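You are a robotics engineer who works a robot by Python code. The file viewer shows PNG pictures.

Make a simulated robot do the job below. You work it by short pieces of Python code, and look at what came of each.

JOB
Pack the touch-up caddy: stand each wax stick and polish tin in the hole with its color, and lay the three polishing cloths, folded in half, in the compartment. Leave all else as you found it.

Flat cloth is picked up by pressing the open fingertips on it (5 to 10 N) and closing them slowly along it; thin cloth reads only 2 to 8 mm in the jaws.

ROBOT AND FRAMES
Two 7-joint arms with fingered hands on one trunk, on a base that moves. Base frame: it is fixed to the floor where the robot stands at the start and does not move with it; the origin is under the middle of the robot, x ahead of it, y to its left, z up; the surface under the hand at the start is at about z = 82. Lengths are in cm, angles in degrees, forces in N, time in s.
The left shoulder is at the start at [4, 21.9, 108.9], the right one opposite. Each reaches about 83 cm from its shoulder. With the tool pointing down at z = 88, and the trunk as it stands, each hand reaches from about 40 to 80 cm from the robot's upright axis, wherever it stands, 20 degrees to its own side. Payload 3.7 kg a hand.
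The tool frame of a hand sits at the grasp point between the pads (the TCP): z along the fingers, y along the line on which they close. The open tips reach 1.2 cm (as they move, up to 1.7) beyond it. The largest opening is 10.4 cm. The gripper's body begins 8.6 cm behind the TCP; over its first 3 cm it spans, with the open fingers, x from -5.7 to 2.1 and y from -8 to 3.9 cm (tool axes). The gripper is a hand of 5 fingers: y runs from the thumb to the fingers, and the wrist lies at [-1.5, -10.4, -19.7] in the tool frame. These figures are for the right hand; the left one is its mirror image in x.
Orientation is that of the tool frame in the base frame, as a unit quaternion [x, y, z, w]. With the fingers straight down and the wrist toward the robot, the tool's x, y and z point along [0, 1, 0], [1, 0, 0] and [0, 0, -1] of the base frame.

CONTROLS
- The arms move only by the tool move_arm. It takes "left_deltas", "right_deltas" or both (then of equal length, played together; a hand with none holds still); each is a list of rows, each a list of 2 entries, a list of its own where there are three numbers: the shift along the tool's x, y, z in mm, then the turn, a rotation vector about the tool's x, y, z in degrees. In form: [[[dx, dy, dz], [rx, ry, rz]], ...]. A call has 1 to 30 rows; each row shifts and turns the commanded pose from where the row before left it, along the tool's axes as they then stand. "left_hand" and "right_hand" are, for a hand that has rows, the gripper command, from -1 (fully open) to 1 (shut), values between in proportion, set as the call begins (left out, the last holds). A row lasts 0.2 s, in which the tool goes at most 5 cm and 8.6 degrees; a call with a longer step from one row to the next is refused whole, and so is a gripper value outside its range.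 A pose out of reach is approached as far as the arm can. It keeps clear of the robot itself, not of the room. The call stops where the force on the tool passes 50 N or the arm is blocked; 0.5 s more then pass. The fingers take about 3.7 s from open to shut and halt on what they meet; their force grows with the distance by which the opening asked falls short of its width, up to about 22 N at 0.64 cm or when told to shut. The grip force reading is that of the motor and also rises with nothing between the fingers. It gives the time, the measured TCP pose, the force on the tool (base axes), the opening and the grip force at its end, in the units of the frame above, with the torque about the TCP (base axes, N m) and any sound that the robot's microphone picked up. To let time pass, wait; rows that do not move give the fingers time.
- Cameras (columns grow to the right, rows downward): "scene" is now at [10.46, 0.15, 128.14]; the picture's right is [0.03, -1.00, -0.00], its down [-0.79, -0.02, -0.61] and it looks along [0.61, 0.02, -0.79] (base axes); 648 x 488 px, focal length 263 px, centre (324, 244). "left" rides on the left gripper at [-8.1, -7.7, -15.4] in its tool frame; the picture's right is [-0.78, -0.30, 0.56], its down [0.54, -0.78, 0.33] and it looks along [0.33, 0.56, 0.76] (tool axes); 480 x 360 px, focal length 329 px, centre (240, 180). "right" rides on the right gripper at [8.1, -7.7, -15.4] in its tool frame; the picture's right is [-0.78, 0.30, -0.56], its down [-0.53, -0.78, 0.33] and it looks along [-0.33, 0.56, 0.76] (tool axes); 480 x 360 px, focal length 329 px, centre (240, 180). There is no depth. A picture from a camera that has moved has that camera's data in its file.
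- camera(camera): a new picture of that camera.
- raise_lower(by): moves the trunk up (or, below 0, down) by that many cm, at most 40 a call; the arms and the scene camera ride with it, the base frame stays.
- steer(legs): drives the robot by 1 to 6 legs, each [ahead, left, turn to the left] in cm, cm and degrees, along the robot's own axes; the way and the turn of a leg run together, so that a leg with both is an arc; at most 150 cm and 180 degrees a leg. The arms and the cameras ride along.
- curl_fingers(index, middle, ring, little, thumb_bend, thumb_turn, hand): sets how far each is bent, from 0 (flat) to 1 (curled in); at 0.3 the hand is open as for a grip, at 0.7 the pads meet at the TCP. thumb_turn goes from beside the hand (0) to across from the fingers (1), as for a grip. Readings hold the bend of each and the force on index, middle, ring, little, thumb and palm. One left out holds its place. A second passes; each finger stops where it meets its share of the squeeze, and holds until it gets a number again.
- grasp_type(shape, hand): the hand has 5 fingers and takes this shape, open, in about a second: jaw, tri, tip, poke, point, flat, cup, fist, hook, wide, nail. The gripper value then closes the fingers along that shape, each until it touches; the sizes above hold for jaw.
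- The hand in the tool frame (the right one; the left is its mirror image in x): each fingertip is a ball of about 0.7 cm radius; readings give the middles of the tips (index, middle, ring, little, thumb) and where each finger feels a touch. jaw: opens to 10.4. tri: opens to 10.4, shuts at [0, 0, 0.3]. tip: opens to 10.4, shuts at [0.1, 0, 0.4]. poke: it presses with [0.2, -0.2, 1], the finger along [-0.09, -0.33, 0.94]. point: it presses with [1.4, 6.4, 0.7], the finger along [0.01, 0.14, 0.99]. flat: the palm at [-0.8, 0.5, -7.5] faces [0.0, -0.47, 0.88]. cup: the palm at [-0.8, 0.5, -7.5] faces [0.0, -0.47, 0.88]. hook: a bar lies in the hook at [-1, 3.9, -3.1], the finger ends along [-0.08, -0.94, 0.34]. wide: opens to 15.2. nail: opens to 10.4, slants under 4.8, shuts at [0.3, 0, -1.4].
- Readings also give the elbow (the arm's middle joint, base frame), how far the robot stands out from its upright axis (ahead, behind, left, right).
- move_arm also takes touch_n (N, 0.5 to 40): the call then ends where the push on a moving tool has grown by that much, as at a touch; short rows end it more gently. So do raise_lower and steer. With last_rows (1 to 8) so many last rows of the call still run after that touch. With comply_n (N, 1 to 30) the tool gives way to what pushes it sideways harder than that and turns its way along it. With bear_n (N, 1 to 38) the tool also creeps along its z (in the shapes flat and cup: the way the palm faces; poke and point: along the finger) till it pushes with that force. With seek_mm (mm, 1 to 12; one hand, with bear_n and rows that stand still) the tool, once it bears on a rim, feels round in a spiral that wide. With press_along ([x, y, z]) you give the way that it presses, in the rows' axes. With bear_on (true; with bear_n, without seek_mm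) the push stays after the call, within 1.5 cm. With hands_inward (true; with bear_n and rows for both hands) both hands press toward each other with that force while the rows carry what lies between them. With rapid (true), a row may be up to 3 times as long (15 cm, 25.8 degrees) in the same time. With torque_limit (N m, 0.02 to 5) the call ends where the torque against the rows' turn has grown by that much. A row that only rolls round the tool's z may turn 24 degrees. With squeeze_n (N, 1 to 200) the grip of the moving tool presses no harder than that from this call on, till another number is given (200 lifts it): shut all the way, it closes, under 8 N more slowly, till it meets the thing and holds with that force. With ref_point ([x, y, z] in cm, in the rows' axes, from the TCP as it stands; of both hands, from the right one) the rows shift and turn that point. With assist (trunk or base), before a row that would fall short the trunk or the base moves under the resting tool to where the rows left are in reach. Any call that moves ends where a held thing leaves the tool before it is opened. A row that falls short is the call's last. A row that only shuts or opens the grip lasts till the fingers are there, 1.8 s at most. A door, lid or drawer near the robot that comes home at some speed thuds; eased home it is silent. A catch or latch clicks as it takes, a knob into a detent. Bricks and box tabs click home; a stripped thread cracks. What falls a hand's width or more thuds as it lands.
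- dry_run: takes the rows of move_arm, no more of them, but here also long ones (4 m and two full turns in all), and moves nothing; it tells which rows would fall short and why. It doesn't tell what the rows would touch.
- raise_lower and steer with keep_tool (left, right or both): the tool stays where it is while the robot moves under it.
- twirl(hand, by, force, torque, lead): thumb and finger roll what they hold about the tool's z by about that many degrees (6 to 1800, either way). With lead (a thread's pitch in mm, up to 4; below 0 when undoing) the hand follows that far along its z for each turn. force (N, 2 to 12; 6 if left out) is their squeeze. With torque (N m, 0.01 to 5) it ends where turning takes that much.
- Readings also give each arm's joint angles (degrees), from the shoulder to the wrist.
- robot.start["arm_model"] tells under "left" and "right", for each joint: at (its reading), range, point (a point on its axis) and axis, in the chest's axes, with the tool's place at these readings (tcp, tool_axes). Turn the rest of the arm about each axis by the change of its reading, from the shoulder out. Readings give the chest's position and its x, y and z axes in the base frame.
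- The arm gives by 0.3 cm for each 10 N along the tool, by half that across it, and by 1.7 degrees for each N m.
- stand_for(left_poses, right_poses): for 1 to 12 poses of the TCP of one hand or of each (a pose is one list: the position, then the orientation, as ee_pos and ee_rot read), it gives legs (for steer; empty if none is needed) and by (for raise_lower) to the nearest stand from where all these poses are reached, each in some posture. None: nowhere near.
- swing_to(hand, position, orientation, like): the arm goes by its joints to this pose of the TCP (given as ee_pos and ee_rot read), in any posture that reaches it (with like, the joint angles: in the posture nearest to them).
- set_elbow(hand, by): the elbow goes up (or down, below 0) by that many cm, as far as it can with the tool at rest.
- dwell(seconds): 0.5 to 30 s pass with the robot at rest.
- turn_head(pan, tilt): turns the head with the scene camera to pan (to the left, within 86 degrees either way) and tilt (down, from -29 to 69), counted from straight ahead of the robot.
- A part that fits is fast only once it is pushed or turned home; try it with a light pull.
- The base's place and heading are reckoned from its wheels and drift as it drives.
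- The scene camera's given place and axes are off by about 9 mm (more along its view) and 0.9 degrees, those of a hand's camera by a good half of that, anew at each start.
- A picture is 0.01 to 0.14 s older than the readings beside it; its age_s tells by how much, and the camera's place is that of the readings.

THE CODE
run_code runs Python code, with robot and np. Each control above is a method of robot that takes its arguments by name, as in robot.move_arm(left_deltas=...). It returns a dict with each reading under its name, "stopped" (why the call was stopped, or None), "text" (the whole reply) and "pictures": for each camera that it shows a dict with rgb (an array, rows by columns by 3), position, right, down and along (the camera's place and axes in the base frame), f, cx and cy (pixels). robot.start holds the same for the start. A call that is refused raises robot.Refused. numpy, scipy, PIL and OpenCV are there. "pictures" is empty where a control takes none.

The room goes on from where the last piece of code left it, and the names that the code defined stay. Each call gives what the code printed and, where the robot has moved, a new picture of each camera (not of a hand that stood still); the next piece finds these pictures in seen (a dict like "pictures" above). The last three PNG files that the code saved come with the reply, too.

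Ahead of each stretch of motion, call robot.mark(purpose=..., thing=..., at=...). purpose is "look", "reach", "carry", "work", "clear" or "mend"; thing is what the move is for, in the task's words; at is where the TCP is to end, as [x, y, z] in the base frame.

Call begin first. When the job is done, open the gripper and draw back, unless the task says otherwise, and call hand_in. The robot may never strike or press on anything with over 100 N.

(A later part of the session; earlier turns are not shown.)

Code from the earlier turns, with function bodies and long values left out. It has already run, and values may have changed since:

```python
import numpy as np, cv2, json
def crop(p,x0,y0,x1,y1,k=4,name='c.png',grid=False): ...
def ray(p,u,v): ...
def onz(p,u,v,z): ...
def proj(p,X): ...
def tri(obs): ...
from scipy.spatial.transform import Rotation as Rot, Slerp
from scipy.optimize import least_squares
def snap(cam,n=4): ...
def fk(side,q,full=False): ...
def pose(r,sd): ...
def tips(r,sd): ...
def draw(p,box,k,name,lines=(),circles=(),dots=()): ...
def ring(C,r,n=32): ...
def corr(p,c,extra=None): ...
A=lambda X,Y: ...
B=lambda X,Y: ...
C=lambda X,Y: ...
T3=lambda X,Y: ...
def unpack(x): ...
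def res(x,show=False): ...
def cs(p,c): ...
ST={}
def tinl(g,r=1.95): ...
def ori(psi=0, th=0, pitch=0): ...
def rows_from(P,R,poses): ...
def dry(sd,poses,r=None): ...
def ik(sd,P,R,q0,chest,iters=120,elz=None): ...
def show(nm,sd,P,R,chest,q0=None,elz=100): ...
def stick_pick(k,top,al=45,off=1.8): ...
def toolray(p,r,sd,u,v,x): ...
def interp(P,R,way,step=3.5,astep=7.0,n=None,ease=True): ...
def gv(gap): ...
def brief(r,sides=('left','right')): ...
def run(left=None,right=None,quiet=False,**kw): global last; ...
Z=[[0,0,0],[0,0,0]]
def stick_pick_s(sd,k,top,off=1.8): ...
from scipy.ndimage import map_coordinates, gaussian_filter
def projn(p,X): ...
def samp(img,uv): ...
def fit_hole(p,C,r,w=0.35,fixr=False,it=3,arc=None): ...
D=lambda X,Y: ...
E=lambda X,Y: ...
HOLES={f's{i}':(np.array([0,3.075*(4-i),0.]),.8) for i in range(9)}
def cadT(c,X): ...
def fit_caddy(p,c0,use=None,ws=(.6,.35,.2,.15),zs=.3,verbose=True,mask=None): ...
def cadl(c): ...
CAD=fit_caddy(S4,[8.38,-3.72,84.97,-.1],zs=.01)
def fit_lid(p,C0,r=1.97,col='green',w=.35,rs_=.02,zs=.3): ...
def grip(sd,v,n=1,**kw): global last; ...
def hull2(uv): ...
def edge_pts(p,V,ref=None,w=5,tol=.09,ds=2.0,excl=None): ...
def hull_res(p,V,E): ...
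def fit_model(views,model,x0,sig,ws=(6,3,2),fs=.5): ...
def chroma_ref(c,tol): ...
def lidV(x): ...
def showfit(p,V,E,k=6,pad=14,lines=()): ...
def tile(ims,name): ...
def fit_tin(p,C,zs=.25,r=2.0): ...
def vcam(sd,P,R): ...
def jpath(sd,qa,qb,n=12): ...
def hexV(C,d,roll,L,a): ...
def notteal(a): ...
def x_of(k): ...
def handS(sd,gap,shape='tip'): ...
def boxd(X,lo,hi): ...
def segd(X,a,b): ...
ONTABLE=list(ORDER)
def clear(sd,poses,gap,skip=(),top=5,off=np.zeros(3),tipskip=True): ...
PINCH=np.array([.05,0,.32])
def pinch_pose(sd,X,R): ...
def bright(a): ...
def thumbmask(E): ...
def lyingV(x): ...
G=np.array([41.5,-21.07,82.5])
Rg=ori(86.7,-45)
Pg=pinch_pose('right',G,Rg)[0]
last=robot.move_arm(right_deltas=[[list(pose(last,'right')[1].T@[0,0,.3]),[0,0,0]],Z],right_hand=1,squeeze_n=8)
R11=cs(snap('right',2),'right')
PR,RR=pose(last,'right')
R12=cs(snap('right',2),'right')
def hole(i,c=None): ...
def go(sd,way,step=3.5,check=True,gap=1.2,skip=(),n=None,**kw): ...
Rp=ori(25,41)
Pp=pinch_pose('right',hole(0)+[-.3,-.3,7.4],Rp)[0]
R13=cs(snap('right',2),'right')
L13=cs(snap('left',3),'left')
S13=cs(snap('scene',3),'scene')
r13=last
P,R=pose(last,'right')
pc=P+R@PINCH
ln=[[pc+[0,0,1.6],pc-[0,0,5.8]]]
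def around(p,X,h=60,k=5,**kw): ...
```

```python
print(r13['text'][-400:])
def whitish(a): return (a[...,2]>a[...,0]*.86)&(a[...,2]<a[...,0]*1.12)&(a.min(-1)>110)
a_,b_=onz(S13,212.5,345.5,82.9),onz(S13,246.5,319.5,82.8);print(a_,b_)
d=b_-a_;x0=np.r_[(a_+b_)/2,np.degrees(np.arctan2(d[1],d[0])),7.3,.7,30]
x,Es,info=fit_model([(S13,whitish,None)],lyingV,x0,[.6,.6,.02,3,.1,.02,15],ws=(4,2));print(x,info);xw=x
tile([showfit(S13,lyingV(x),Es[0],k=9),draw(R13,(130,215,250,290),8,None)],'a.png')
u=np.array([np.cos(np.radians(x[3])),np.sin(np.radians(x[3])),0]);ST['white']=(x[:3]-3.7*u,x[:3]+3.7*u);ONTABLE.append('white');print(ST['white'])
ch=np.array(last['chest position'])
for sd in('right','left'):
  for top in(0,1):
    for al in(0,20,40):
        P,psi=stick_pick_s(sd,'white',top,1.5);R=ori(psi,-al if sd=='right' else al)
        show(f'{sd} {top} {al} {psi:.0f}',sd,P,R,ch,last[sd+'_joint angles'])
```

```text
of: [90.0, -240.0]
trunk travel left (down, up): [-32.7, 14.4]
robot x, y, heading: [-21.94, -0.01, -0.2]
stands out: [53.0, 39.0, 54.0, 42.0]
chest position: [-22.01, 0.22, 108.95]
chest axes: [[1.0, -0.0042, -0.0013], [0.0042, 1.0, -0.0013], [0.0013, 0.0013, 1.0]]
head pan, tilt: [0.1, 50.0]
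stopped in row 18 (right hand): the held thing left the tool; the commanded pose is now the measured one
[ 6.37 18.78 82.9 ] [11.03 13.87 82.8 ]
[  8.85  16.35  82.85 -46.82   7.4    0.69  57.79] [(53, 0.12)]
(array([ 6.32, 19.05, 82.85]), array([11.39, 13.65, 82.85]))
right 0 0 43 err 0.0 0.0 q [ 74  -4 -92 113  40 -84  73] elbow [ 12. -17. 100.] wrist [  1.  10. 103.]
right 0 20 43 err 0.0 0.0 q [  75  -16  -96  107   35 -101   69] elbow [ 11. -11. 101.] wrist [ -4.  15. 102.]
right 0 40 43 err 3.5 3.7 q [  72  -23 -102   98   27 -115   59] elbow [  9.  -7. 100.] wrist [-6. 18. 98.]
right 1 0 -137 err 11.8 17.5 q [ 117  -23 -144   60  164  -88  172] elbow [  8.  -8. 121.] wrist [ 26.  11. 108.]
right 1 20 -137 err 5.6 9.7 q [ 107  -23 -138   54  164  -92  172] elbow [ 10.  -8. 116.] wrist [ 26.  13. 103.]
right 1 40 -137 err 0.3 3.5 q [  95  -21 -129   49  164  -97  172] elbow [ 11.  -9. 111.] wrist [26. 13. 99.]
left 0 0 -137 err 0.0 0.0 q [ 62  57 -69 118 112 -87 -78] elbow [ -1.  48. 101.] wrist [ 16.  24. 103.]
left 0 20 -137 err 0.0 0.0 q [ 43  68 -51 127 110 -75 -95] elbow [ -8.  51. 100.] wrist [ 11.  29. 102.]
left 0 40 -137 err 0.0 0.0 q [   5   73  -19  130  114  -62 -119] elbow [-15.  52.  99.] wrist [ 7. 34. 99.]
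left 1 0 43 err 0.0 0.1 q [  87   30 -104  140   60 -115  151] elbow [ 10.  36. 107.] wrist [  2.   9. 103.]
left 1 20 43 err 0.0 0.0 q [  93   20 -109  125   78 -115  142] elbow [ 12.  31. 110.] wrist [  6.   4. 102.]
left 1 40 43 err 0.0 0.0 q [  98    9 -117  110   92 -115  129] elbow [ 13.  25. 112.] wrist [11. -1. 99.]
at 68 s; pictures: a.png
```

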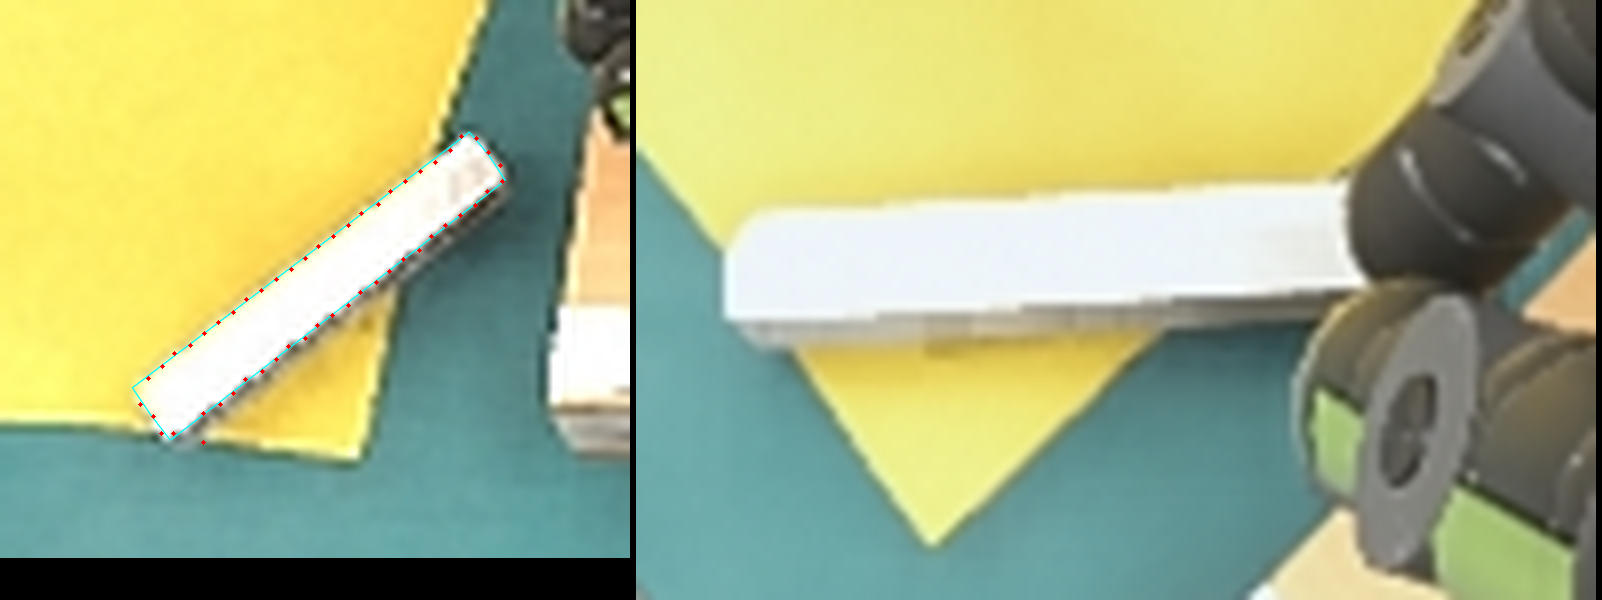

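```python
def go2(wl,wr,step=3.5,gl=2.2,gr=2.2,skip=(),**kw):
    a=interp(*pose(last,'left'),wl,step=step);b=interp(*pose(last,'right'),wr,step=step);n=max(len(a),len(b))
    a=interp(*pose(last,'left'),wl,n=n);b=interp(*pose(last,'right'),wr,n=n);assert len(a)==len(b)
    d=robot.dry_run(left_deltas=rows_from(*pose(last,'left'),a),right_deltas=rows_from(*pose(last,'right'),b))
    SL,SR=handS('left',gl),handS('right',gr)
    hh=min((np.linalg.norm((p+SL[:,:3]@R.T)[:,None]-(p2+SR[:,:3]@R2.T)[None],axis=2)-SL[:,3,None]-SR[None,:,3]).min() for (p,R),(p2,R2) in zip(a,b))
    print(n,'rows;',d['text'].split('\n')[0][:200],'hands',round(hh,1),clear('left',a,gl,skip,3),clear('right',b,gr,skip,3))
    if not d['text'].startswith('every row') or hh<1: raise RuntimeError(d['text'])
    return run(a,b,**kw)
G,psi=stick_pick_s('left','white',0,1.3);RgL=ori(psi,20)
robot.mark(purpose="mend",thing="white wax stick",at=list(G+[0,0,3]))
last=robot.grasp_type(shape='nail',hand='left');brief(last,['left'])
RPARK=(np.array([21,-8,92.5]),ori(72,25,28))
go2([([16,19,91],ori(-100,-5,15)),(G+[0,0,3],RgL)],[([12,2,94],ori(40,36,8)),RPARK],skip=['white'],left_hand=gv(2.4),right_hand=gv(2.4))
L14=cs(snap('left',2),'left');R14=cs(snap('right',3),'right');S14=cs(snap('scene',3),'scene');r14=last
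P,R=pose(last,'left')
tile([around(L14,P,80,4,circles=[(t,.7) for t in tips(last,'left')[[0,4]]]),around(R14,P,45,7),around(S14,P,35,9)],'a.png')
```

```text
t 69.0 stopped None
left [21.92, 19.15, 91.44] F [-0.2, 0.3, 0.3] gap 9.74 grip 0.1 ff [0.0, 0.1, 0.1, 0.1, 0.0, 0.0] q [45.3, 52.2, -36.0, 86.0, 130.4, -79.7, -49.9] el [-2.41, 46.3, 95.8]
   tips [[-0.13, 5.63, 0.35], [0.96, -0.41, -4.22], [2.48, -0.74, -5.47], [3.56, -0.9, -6.16], [-0.02, -6.05, 0.15]] bend [0.31, 0.9, 0.95, 0.96, 0.33, 0.97]
13 rows; every row is in reach hands 12.1 [('table', (3.15, 12, 1)), ('block', (4.97, 12, 0)), ('wallL', (7.22, 5, 0))] [('tingreen', (5.87, 7, 12)), ('tinblue', (5.91, 0, 0)), ('block', (6.77, 10, 12))]
t 72.7 stopped None
left [7.2, 18.06, 85.89] F [0.2, 0.0, 0.2] gap 2.35 grip 0.1 ff [0.0, 0.1, 0.0, 0.0, 0.0, 0.1] q [35.8, 65.0, -35.5, 128.5, 111.0, -82.9, -89.8] el [-8.19, 50.19, 98.2]
   tips [[-0.3, 1.9, -1.31], [0.92, -0.42, -4.72], [2.48, -0.74, -5.47], [3.6, -0.85, -6.23], [-0.23, -1.98, -1.51]] bend [0.71, 0.93, 0.95, 0.96, 0.5, 1.0]
right [20.98, -8.07, 92.44] F [0.0, 0.0, -0.7] gap 2.38 grip 0.0 ff [0.1, 0.1, 0.0, 0.0, 0.0, 0.0] q [49.0, 42.8, -41.6, 95.9, 120.0, -68.6, -35.7] el [0.9, -42.51, 94.29]
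   tips [[-0.01, 2.22, 0.49], [-0.91, -0.41, -4.7], [-2.51, -0.74, -5.58], [-3.63, -0.88, -6.24], [-0.07, -2.01, 0.24]] bend [0.57, 0.93, 0.95, 0.96, 0.6, 1.0]
at 73 s; pictures: scene, right, left, a.png
```

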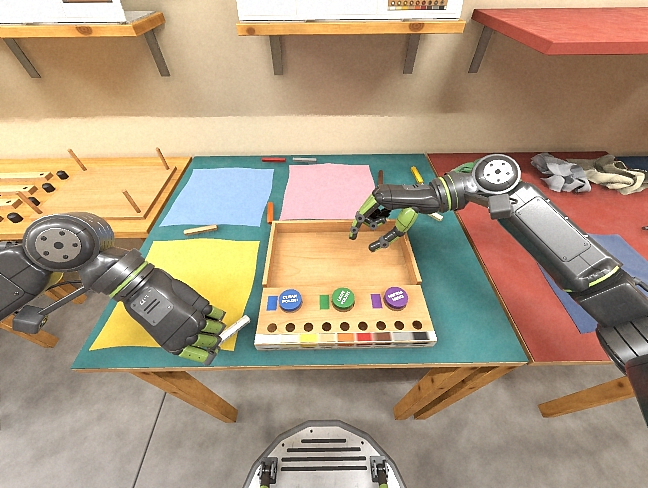

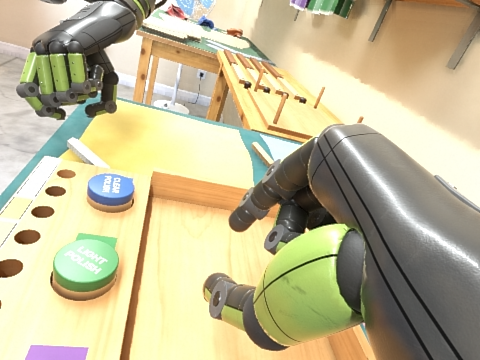

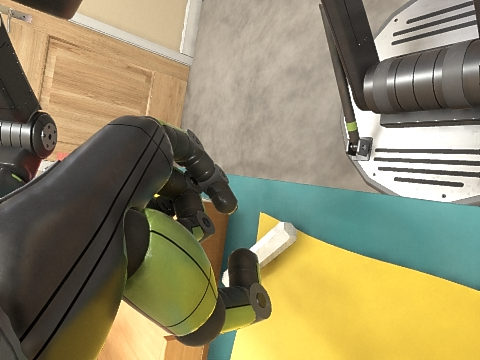

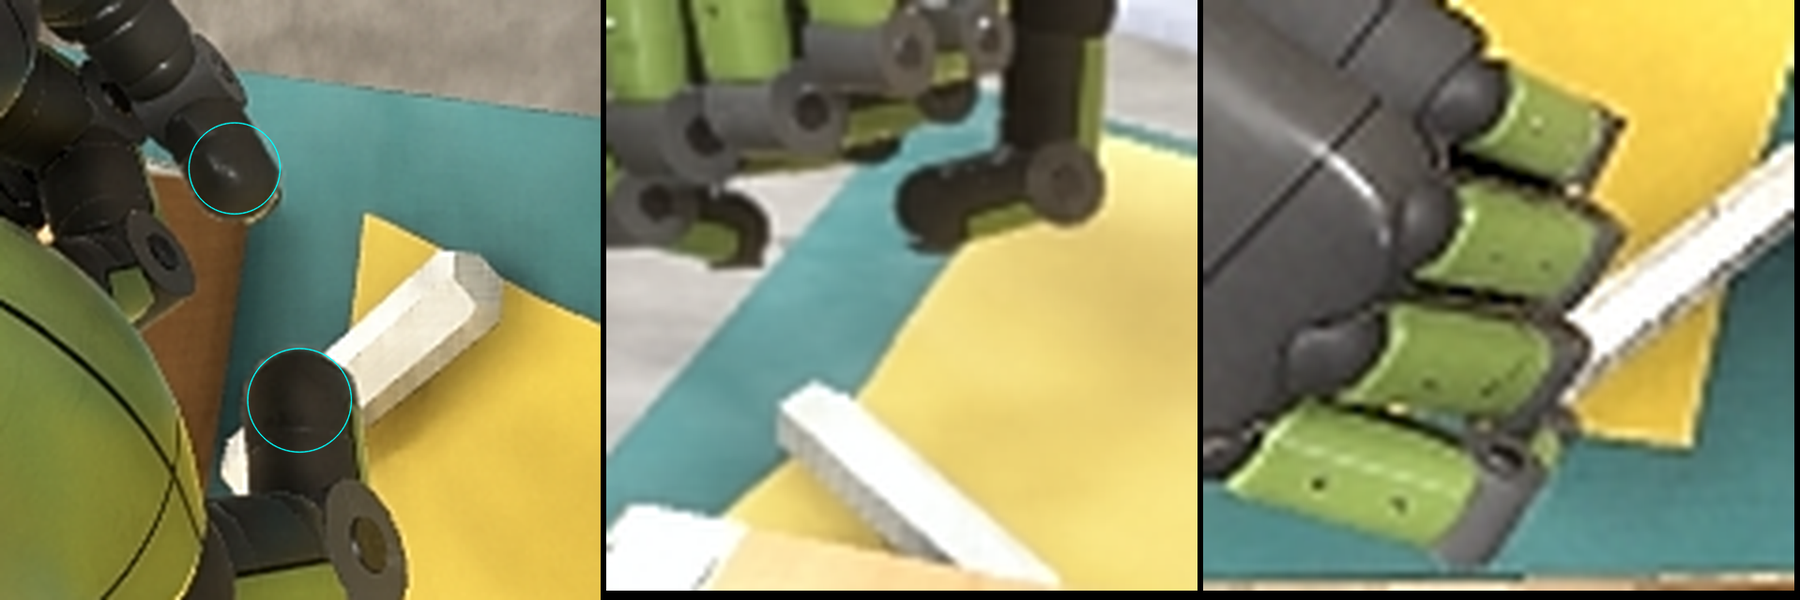

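```python
R14=cs(snap('right',8),'right')
def gam(a,g=.6): return (255*(a/255.)**g).astype(np.uint8)
a1=gam(draw(R14,(35,80,125,125),14,None))
def notyel(a): return (a[...,2]>a[...,0]*.72)&(a[...,1]<a[...,0]*1.15)&(a.min(-1)>105)
x0=xw.copy();x0[:3]+=[.6,-.1,-.2]
x,Es,info=fit_model([(L14,notyel,lambda E:(E[:,0]<258))],lyingV,x0,[.6,.6,.1,3,.05,.01,10],ws=(9,5,2));print(x,info)
tile([a1,showfit(L14,lyingV(x),Es[0],k=6)],'a.png')
u=np.array([np.cos(np.radians(x[3])),np.sin(np.radians(x[3])),0]);print(x[:3]-3.7*u)
P,R=pose(last,'left');print(tips(last,'left')[[0,4]]);xL=x
print(onz(L14,260.5,211.5,82.1),onz(S13,(225+8.5),350,82.3))
```

```text
[  9.1   15.6   82.66 -47.47   7.4    0.69  64.18] [(51, 0.26)]
[ 6.6  18.32 82.66]
[[ 5.31 17.3  87.01]
 [ 8.14 19.95 87.24]]
[ 6.05 14.87 82.1 ] [ 5.77 15.25 82.3 ]
at 73 s; pictures: a.png
```

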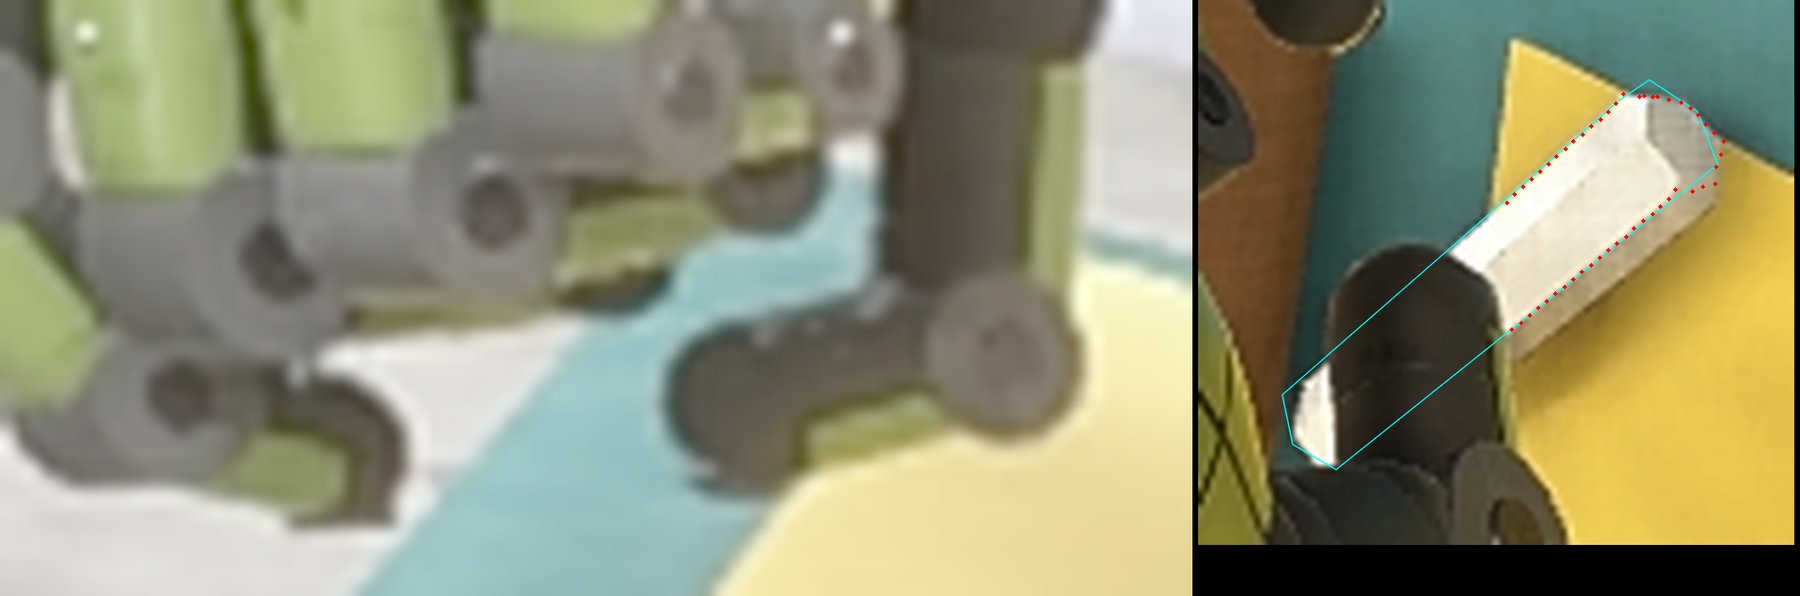

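```python
def notyel(a): return (a[...,2]>a[...,0]*.55)&(a[...,1]<a[...,0]*1.15)&(a[...,0]>115)
x0=xL.copy();x0[:3]+=[.1,.15,0];x0[6]=60
x,Es,info=fit_model([(L14,notyel,lambda E:(E[:,0]<258))],lyingV,x0,[.6,.6,.05,2,.05,.01,10],ws=(6,3,2));print(x,info)
tile([showfit(L14,lyingV(x),Es[0],k=6)],'a.png')
u=np.array([np.cos(np.radians(x[3])),np.sin(np.radians(x[3])),0]);G=x[:3]-(3.7-1.4)*u;print(G,info)
NAIL=np.array([.27,0,-1.41])
def nail_pose(sd,X,R): return (np.array(X,float)-R@(NAIL*[1 if sd=='right' else -1,1,1]),R)
RgL=ori(x[3]-90,20);Pg=nail_pose('left',G+[0,0,.25],RgL)[0];print(Pg)
```

```text
[  9.26  15.79  82.7  -46.51   7.4    0.73  36.01] [(53, 0.38)]
[ 7.68 17.45 82.7 ] [(53, 0.38)]
[ 8.18 16.92 81.72]
at 73 s; pictures: a.png
```

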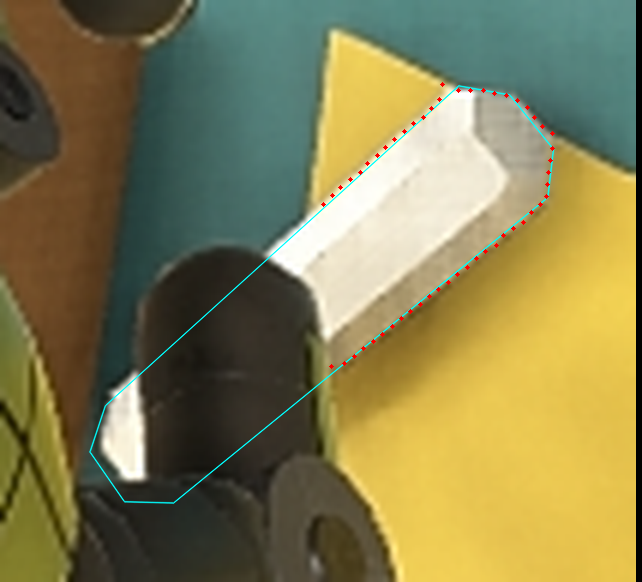

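```python
robot.mark(purpose="mend",thing="white wax stick",at=list(Pg))
RgL=ori(-137,20);Pg=nail_pose('left',[7.62,17.42,82.95],RgL)[0]
run([(Pg+[0,0,z],RgL) for z in(3,2,1.3,.8,.5,.3,.15,0,-.15,-.3,-.45,-.6)],None,touch_n=2)
L15=cs(snap('left',2),'left');P,R=pose(last,'left');print(last.get('left_touch'))
tile([around(L15,P+R@[0,0,-1.4],70,6)],'a.png')
```

```text
t 75.8 stopped stopped in row 9 (left hand): the force on the tool changed by as much as was asked; the commanded pose now lies on the row's line, as far along as the tool got
left [8.08, 16.95, 81.76] F [0.2, 0.1, 0.4] gap 2.44 grip 0.1 ff [0.0, 0.0, 0.1, 0.0, 0.0, 0.0] q [32.8, 60.9, -39.4, 125.0, 104.7, -81.1, -92.3] el [-7.68, 49.0, 95.9]
   tips [[-0.19, 2.0, -1.37], [0.92, -0.42, -4.72], [2.48, -0.74, -5.47], [3.6, -0.85, -6.23], [-0.23, -1.98, -1.51]] bend [0.71, 0.93, 0.95, 0.96, 0.5, 1.0]
None
at 76 s; pictures: scene, left, a.png
```

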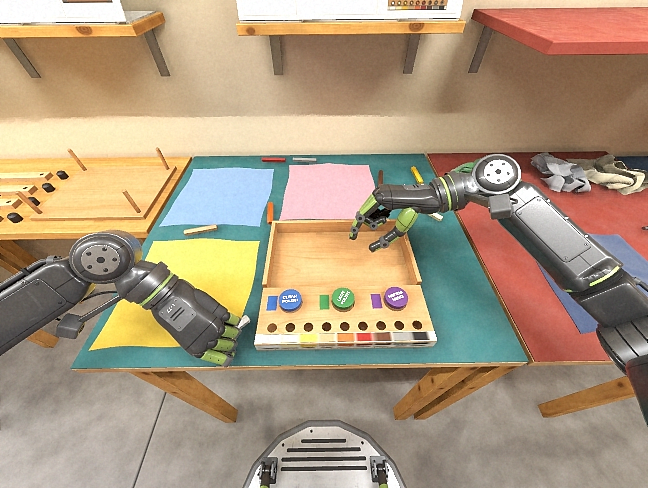

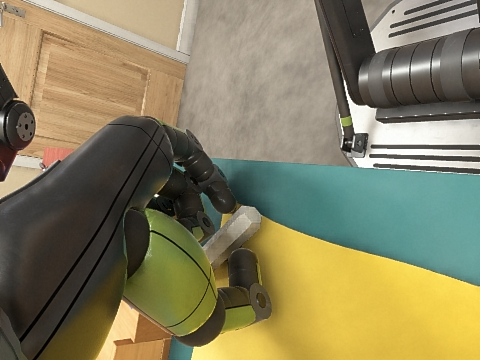

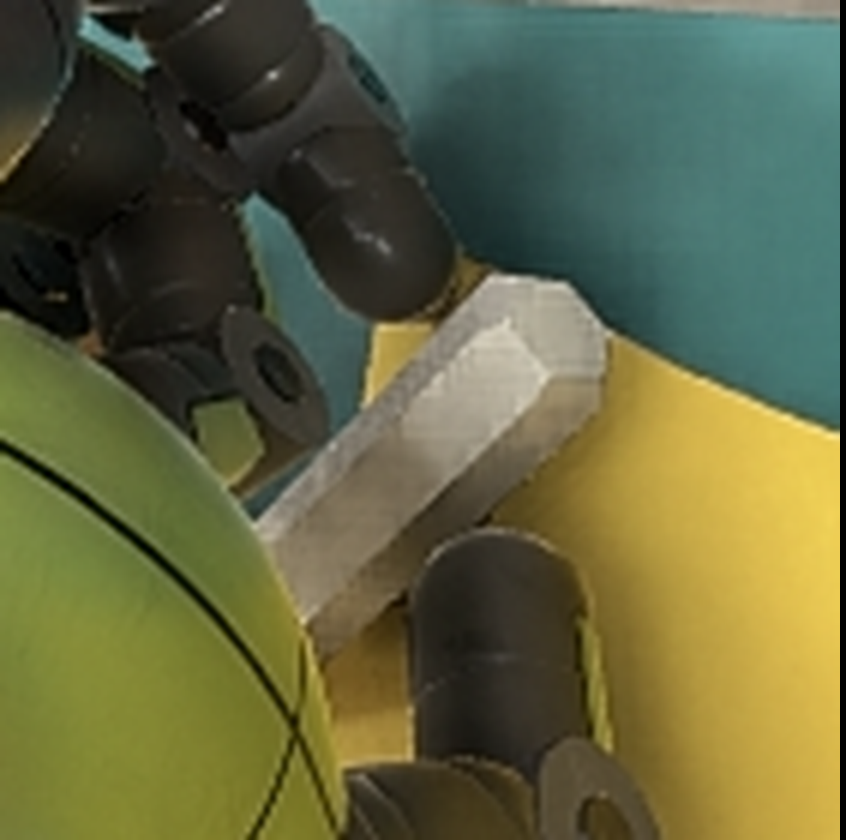

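```python
last=robot.move_arm(left_deltas=[Z],left_hand=1,squeeze_n=6);brief(last,['left']);print(last.get('left_touch'))
L15=cs(snap('left',2),'left');P,R=pose(last,'left');a1=around(L15,P+R@[0,0,-1.4],60,5)
robot.mark(purpose="mend",thing="white wax stick",at=list(P+[0,0,4]))
run([(P+[0,0,z],R) for z in(.6,1.4,2.2,3.1,4)],None);print(last.get('left_touch'))
L16=cs(snap('left',2),'left');R16=cs(snap('right',3),'right');r16=last;P,R=pose(last,'left')
tile([a1,around(L16,P+R@[0,0,-1.4],60,5),around(R16,P,50,6)],'a.png')
```

```text
t 77.2 stopped None
left [8.16, 16.95, 81.81] F [0.4, 0.2, 1.5] gap 0.98 grip 6.3 ff [4.7, 0.0, 0.1, 0.0, 4.7, 0.0] q [32.9, 60.8, -39.4, 124.9, 104.8, -81.2, -92.3] el [-7.68, 49.0, 95.9]
   tips [[-0.39, 1.13, -1.38], [0.83, -0.26, -5.22], [2.39, -0.7, -5.86], [3.59, -0.74, -6.47], [-0.36, -1.42, -1.42]] bend [0.74, 0.96, 0.98, 0.99, 0.5, 1.0]
[[-0.28, 0.58, -1.51], None, None, None, [-0.28, -0.87, -1.26]]
t 78.5 stopped None
left [8.1, 17.01, 85.73] F [0.0, 0.3, 0.1] gap 0.9 grip 6.1 ff [5.6, 0.1, 0.0, 0.0, 5.3, 0.0] q [37.7, 61.1, -36.9, 126.7, 109.4, -84.4, -87.7] el [-6.7, 49.1, 96.99]
   tips [[-0.35, 1.04, -1.38], [0.83, -0.18, -5.8], [2.57, -0.35, -6.55], [3.79, -0.58, -7.09], [-0.21, -1.4, -1.5]] bend [0.75, 1.0, 1.0, 1.0, 0.5, 1.0]
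[[-0.29, 0.63, -1.6], None, None, None, [-0.27, -0.91, -1.36]]
at 79 s; pictures: scene, left, a.png
```

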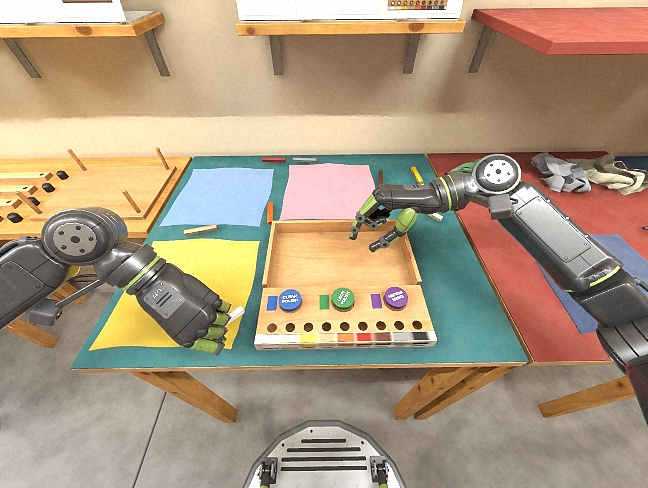

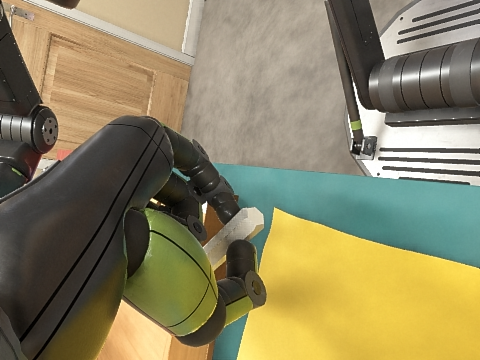

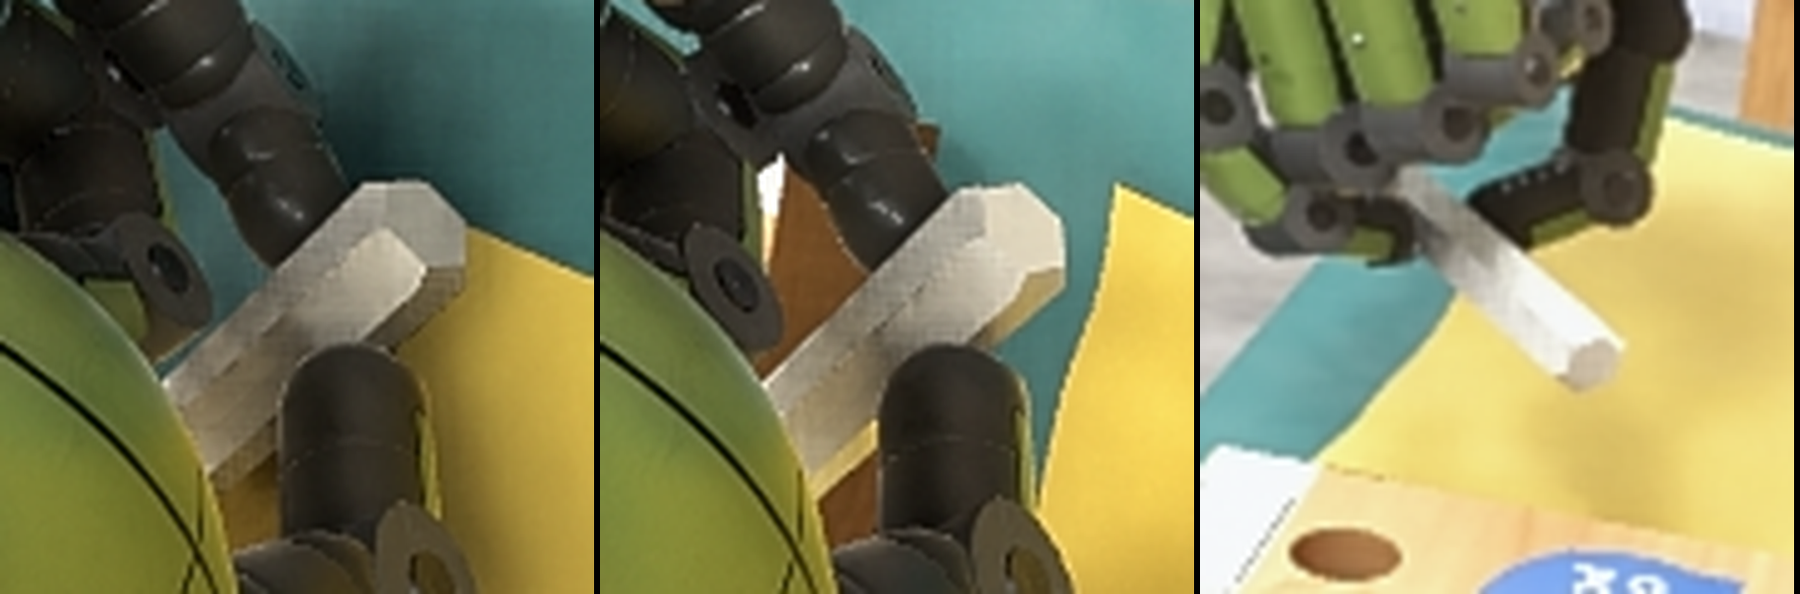

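```python
S16=cs(snap('scene',3),'scene')
def shifted(p,d): q=dict(p);q['position']=p['position']+d;return q
def fit_held(sd,views,top0,d0,roll0=0,sig_off=.4,ws=(10,6,3,2),a=.70,sd_dir=.15,sp=.3):
    """stick in the tool frame: top end, direction. views: (pic,ref,excl,free_offset)"""
    P,R=pose(last,sd);d0=np.array(d0,float)/np.linalg.norm(d0);e1=np.cross([0,1,0],d0);e1/=np.linalg.norm(e1);e2=np.cross(d0,e1)
    nf=[i for i,v in enumerate(views) if v[3]]
    def parts(x):
        d=d0+x[3]*e1+x[4]*e2;d/=np.linalg.norm(d);return x[:3],d
    def V(x):
        t,d=parts(x);u=np.cross([0,1,0],d);u/=np.linalg.norm(u);v=np.cross(d,u);an=np.radians(x[5]+60*np.arange(6));rv=a*(np.outer(np.cos(an),u)+np.outer(np.sin(an),v))
        return P+np.vstack([t+rv,t+rv+7.4*d])@R.T
    def pic(x,i): return shifted(views[i][0],x[6+3*nf.index(i):9+3*nf.index(i)]) if i in nf else views[i][0]
    x0=np.r_[top0,0,0,roll0,np.zeros(3*len(nf))];sig=np.r_[sp,sp,sp,sd_dir,sd_dir,15,np.full(3*len(nf),sig_off)];x=x0.copy()
    for w in ws:
        Es=[edge_pts(pic(x,i),V(x),v[1],w if v[0]['f']>300 else max(2,w*.6),excl=v[2]) for i,v in enumerate(views)]
        def f(x):
            r=np.concatenate([hull_res(pic(x,i),V(x),E) for i,E in enumerate(Es) if len(E)])/(.5 if w<4 else 1.5)
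            return np.r_[np.sign(r)*np.sqrt(np.log1p(r*r)),(x-x0)/sig]
        x=least_squares(f,x,x_scale=sig).x
    t,d=parts(x)
    print('top',t,'dir',d,'alpha',round(np.degrees(np.arctan2(d[2],abs(d[0]))),1),'side',round(np.degrees(np.arcsin(d[1])),1),'roll',round(x[5]),'offs',x[6:],[(len(E),round(float(np.median(np.abs(hull_res(pic(x,i),V(x),E)))),2) if len(E) else 0) for i,E in enumerate(Es)])
    return t,d,x[5],[showfit(pic(x,i),V(x),E,k=5 if views[i][0]['f']>300 else 9) for i,E in enumerate(Es)]
def greyish(a): return (a[...,2]>a[...,0]*.62)&(a[...,1]<a[...,0]*1.12)&(a[...,0]>95)
d0=np.array([np.cos(np.radians(20)),0,np.sin(np.radians(20))])
t,d,ro,ims=fit_held('left',[(L16,greyish,None,False),(R16,lambda a:(a[...,2]>a[...,0]*.8)&(a[...,0]>130),None,True)],np.array([-.28,-.15,-1.45])-1.4*d0,d0,0,sig_off=.6)
tile(ims,'a.png')
```

```text
top [-1.77 -0.18 -1.82] dir [0.94 0.04 0.35] alpha 20.3 side 2.0 roll 29 offs [ 1.08 -0.3   0.17] [(69, 0.14), (47, 0.12)]
at 79 s; pictures: a.png
```

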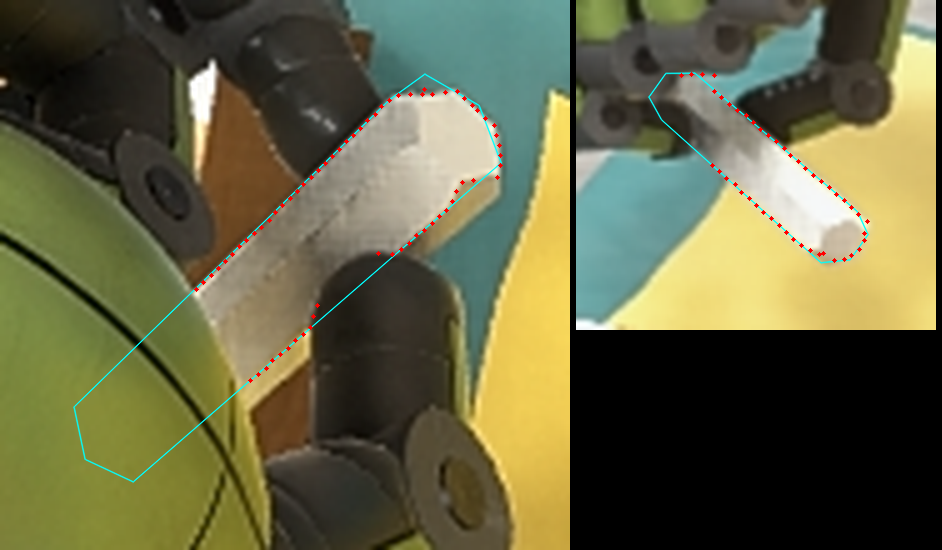

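```python
def upright(d,psi,sd):
    """tool orientation with the held direction d pointing straight down, yaw psi"""
    th=np.degrees(np.arctan2(-d[0],d[2]));R=ori(psi,th);v=R@d
    ax=np.cross(v,[0,0,-1]);n=np.linalg.norm(ax)
    return Rot.from_rotvec(ax/max(n,1e-9)*np.arcsin(n)).as_matrix()@R
def stick_low(poses,tipT): return [np.round(p+R@tipT,1) for p,R in poses]
ONTABLE.remove('white')
tipT=t+7.4*d;Rp=upright(d,-30,'left');Pp=hole(0)+[.55,-.1,1.3]-Rp@tipT
way=[([8,18.5,90],ori(-122,8)),([8.5,14,93],ori(-75,-33)),(Pp+[0,1,1.0],upright(d,-38,'left')),(Pp,Rp)]
ps=interp(*pose(last,'left'),way);print(stick_low(ps[::2],tipT))
robot.mark(purpose="carry",thing="white wax stick",at=list(Pp))
go('left',way)
L17=cs(snap('left',2),'left');R17=cs(snap('right',3),'right');S17=cs(snap('scene',3),'scene');r17=last
P,R=pose(last,'left');ln=[[P+R@t,P+R@tipT]];pc=P+R@(t+4*d);print(last.get('left_touch'))
tile([around(L17,P+R@t,70,4,lines=ln),around(R17,pc,70,4,lines=ln),around(S17,pc,35,8,lines=ln)],'a.png')
```

```text
[array([11.7, 13.8, 87.6]), array([12.1, 15.1, 89.4]), array([12.5, 15.9, 90.1]), array([12.9, 16.1, 90.3]), array([13. , 16. , 90.4]), array([12.9, 15.4, 90.1]), array([12.2, 14.8, 89.5]), array([11.4, 13.5, 88.7]), array([10.5, 12.1, 88.1]), array([ 9.7, 10.7, 87.6]), array([ 9.1,  9.4, 87.2]), array([ 9. ,  8.5, 86.2])]
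23 rows; every row is in reach [('block', (3.25, 22, 48)), ('wallL', (3.48, 22, 48)), ('tinblue', (3.89, 22, 37))]
t 83.5 stopped None
left [8.5, 7.42, 91.36] F [-0.2, 0.2, -0.1] gap 0.9 grip 6.2 ff [5.6, 0.0, 0.0, 0.0, 5.4, 0.0] q [28.0, 68.0, -45.4, 128.1, 123.2, -34.4, 16.7] el [-10.51, 50.8, 97.9]
   tips [[-0.35, 1.04, -1.38], [0.83, -0.18, -5.8], [2.57, -0.35, -6.55], [3.79, -0.58, -7.09], [-0.21, -1.4, -1.5]] bend [0.75, 1.0, 1.0, 1.0, 0.5, 1.0]
[[-0.23, 0.6, -1.48], None, None, None, [-0.27, -0.94, -1.27]]
at 84 s; pictures: scene, left, a.png
```

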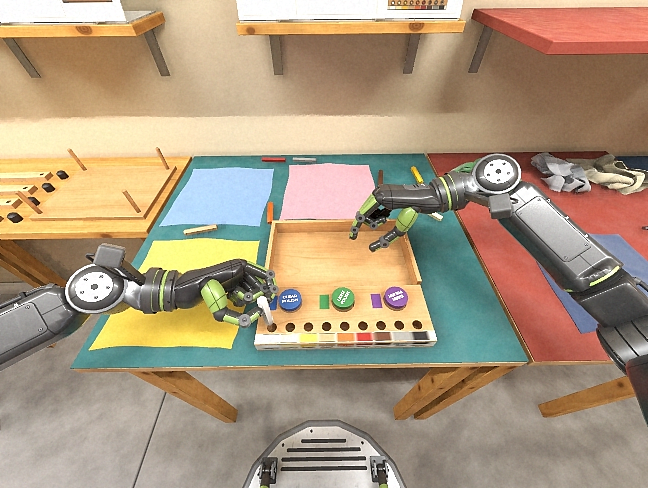

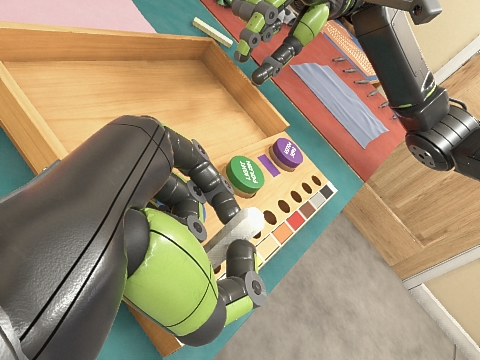

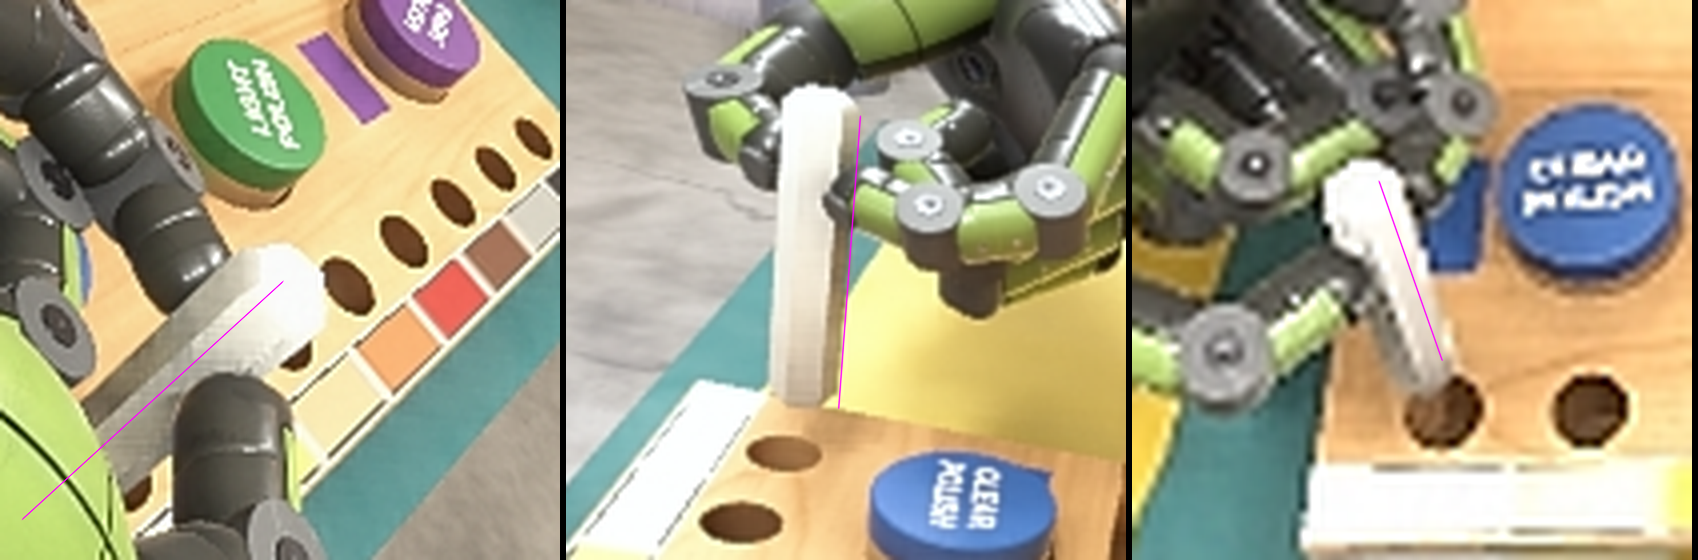

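```python
HOLES.update({f's{i}':(HOLES[f's{i}'][0],.815) for i in range(9)})
def hole_edges(p,use,w):
    img=p['rgb'].astype(float);g=img.mean(2);H,W=g.shape;ob=[]
    for k in use:
        C0,r=HOLES[k];C=cadT(CAD,C0);pts3=np.array(ring(C,r,32)[:-1]);Q=projn(p,pts3);c=proj(p,C)
        if not(4<c[0]<W-4 and 4<c[1]<H-4): continue
        T=np.roll(Q,-1,0)-np.roll(Q,1,0);N=np.stack([T[:,1],-T[:,0]],1);N/=np.linalg.norm(N,axis=1)[:,None];N*=np.sign(((Q-c)*N).sum(1))[:,None]
        ss=np.arange(-w-1.5,w+1.51,.2);uv=Q[:,None]+N[:,None]*ss[None,:,None];v=samp(g,uv);col=samp(img,uv)
        d=gaussian_filter(np.gradient(v,axis=1),(0,1.5));d[:,:6]=0;d[:,-6:]=0;j=d.argmax(1);ar=np.arange(len(j))
        dd=np.clip(d-.5*d.max(1)[:,None],0,None)*(np.abs(np.arange(len(ss))[None]-j[:,None])<8);so=(dd*ss).sum(1)/(dd.sum(1)+1e-9)
        o=col[ar,np.clip(j+9,0,len(ss)-1)];ii=col[ar,np.clip(j-9,0,len(ss)-1)]
        ok=(o[:,0]>o[:,2]+22)&(o[:,0]>o[:,1]+6)&(o[:,0]>80)&(o.mean(1)-ii.mean(1)>18)&(ii[:,0]>ii[:,1]*1.13)&(ii[:,0]>ii[:,2]*1.3)
        E=Q+N*so[:,None];ok&=(E[:,0]>3)&(E[:,0]<W-3)&(E[:,1]>3)&(E[:,1]<H-3)
        if ok.sum()>=6: ob.append((k,pts3[ok],N[ok],E[ok]))
    return ob
def register(p,use,init=(0,0,0),search=True,srot=.6,verbose=True):
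    C=np.mean([cadT(CAD,HOLES[k][0]) for k in use],0)
    def mk(x):
        Re=Rot.from_rotvec(np.radians(x[3:6])).as_matrix();q=dict(p)
        q.update(position=C+x[:3]+Re@(p['position']-C),right=Re@p['right'],down=Re@p['down'],along=Re@p['along']);return q
    x=np.r_[init,0,0,0,0.];x00=x.copy()
    if search:
        g=gaussian_filter(p['rgb'].astype(float).mean(2),.8);best=-1e9
        Xi=np.array([ring(cadT(CAD,HOLES[k][0]),HOLES[k][1]-.3,12)[:-1] for k in use]);Xo=np.array([ring(cadT(CAD,HOLES[k][0]),HOLES[k][1]+.3,12)[:-1] for k in use])
        for dx in np.arange(-1.2,1.21,.15):
            for dy in np.arange(-1.2,1.21,.15):
                o=np.array(init)+[dx,dy,0];sc=np.clip(samp(g,projn(p,Xo-o))-samp(g,projn(p,Xi-o)),-30,70).sum()
                if sc>best:best=sc;x[:3]=o
    for w in(3,2,1.5):
        ob=hole_edges(mk(x),use,w)
        def f(x):
            q=mk(x);r=np.concatenate([((E-projn(q,X))*N).sum(1)-x[6] for k,X,N,E in ob])/.25
            return np.r_[np.sign(r)*np.sqrt(np.log1p(r*r))*.5,(x[:3]-x00[:3])/.6,x[3:6]/srot,x[6]/.3]
        so=least_squares(f,x);x=so.x
    q=mk(x)
    if verbose: print('reg',x,{k:len(E) for k,_,_,E in ob},'med px',round(float(np.median(np.abs(np.concatenate([((E-projn(q,X))*N).sum(1)-x[6] for k,X,N,E in ob])))),2))
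    q['reg']=x;return q
def standV(x,a=.70):
    d=np.array([x[3],x[4],1.]);d/=np.linalg.norm(d);return hexV(x[:3]+d*3.7,d,x[5],7.4,a)
def fit_stand(views,B,T,roll=0,ws=(3,2,1.5),sp=.25):
    d=np.array(T)-B;best=None
    for ro in(0,20,40):
        x0=np.r_[B,d[0]/d[2],d[1]/d[2],ro];x,Es,info=fit_model(views,standV,x0,[sp,sp,sp,.04,.04,15],ws=ws)
        c=sum(np.log1p((hull_res(v[0],standV(x),E)/.5)**2).sum() for v,E in zip(views,Es) if len(E))/sum(len(E) for E in Es)
        if best is None or c<best[0]:best=(c,x,Es,info)
    c,x,Es,info=best
    print('foot',x[:3],'lean deg',np.degrees(x[3:5]),'roll',round(x[5]),info)
    return x,[showfit(v[0],standV(x),E,k=6 if v[0]['f']>300 else 12,lines=cadl(CAD)) for v,E in zip(views,Es)]
allS=[f's{i}' for i in range(9)]
qR=register(R17,allS[:4]);qS=register(S17,allS)
def unc(p,X,h,k,x,y,ox=0):
    u,v=proj(p,X).astype(int);return (max(u-h,0)+(x-ox)/k,max(v-h,0)+y/k)
B,e=tri([(qR,*unc(R17,pc,70,4,803,397,566)),(qS,*unc(S17,pc,35,8,1428,377,1132))]);T,e2=tri([(qR,*unc(R17,pc,70,4,821,100,566)),(qS,*unc(S17,pc,35,8,1360,195,1132))]);print(B,e,T,e2,hole(0))
x,ims=fit_stand([(qR,None,None),(qS,None,None)],B,T);tile(ims,'a.png')
```

```text
reg [ 0.5   0.48  0.05 -0.29 -0.12 -0.4  -0.01] {'s0': 32, 's1': 22, 's2': 11} med px 0.08
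reg [-0.02  0.07 -0.02  0.15 -0.05 -0.24 -0.09] {'s0': 32, 's1': 31, 's2': 31, 's3': 27, 's4': 32, 's5': 32, 's6': 30, 's7': 29, 's8': 32} med px 0.11
[ 8.63  8.75 86.45] [array([-1. ,  0.4]), array([-0.3, -0.5])] [ 8.67  8.75 93.86] [array([-0.7,  0.3]), array([-0.2, -0.4])] [ 8.42  8.58 84.94]
foot [ 8.68  8.75 86.58] lean deg [ 0.41 -0.26] roll 12 [(94, 0.41), (38, 0.35)]
at 84 s; pictures: a.png
```

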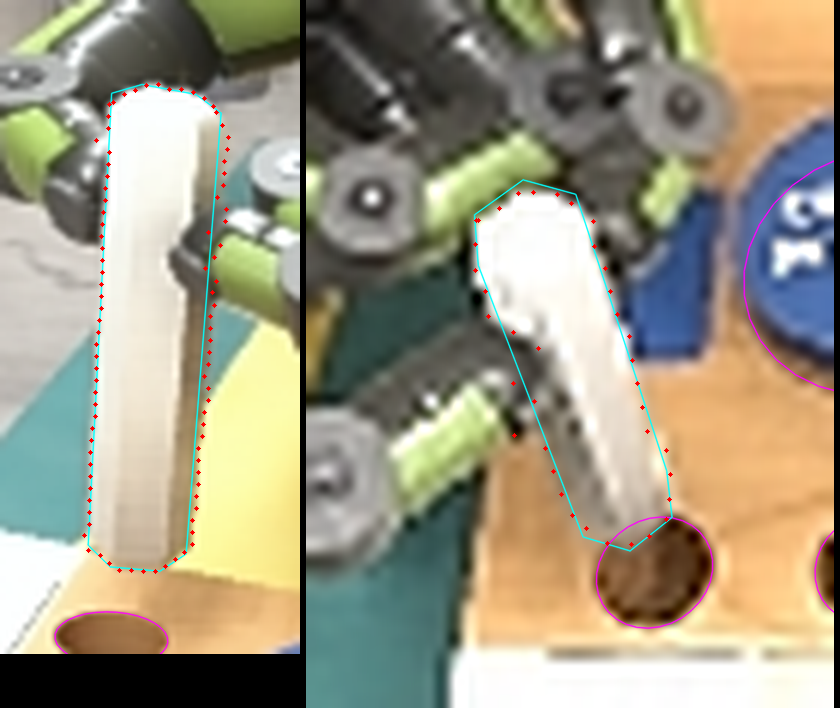

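```python
P,R=pose(last,'left');dl=np.array([-.28,-.17,0])
robot.mark(purpose="carry",thing="white wax stick",at=list(P+dl-[0,0,2.9]))
run([(P+dl-[0,0,z],R) for z in(.4,.8,1.1,1.35,1.55,1.75,2.0,2.3,2.6,2.9)],None,touch_n=1.5)
R18=cs(snap('right',2),'right');S18=cs(snap('scene',2),'scene');L18=cs(snap('left',1),'left')
tile([around(L18,pose(last,'left')[0]+R@t,70,4),around(R18,pc-[0,0,2],70,4),around(S18,pc-[0,0,2],35,8)],'a.png')
```

```text
t 85.9 stopped None
left [8.31, 7.22, 88.45] F [-0.1, 0.0, 0.2] gap 0.9 grip 5.6 ff [5.6, 0.0, 0.0, 0.1, 5.3, 0.0] q [24.1, 66.1, -46.2, 125.9, 122.7, -33.8, 11.8] el [-10.91, 50.41, 96.6]
   tips [[-0.35, 1.04, -1.38], [0.83, -0.18, -5.8], [2.57, -0.35, -6.55], [3.79, -0.58, -7.09], [-0.21, -1.4, -1.5]] bend [0.75, 1.0, 1.0, 1.0, 0.5, 1.0]
at 86 s; pictures: scene, left, a.png
```

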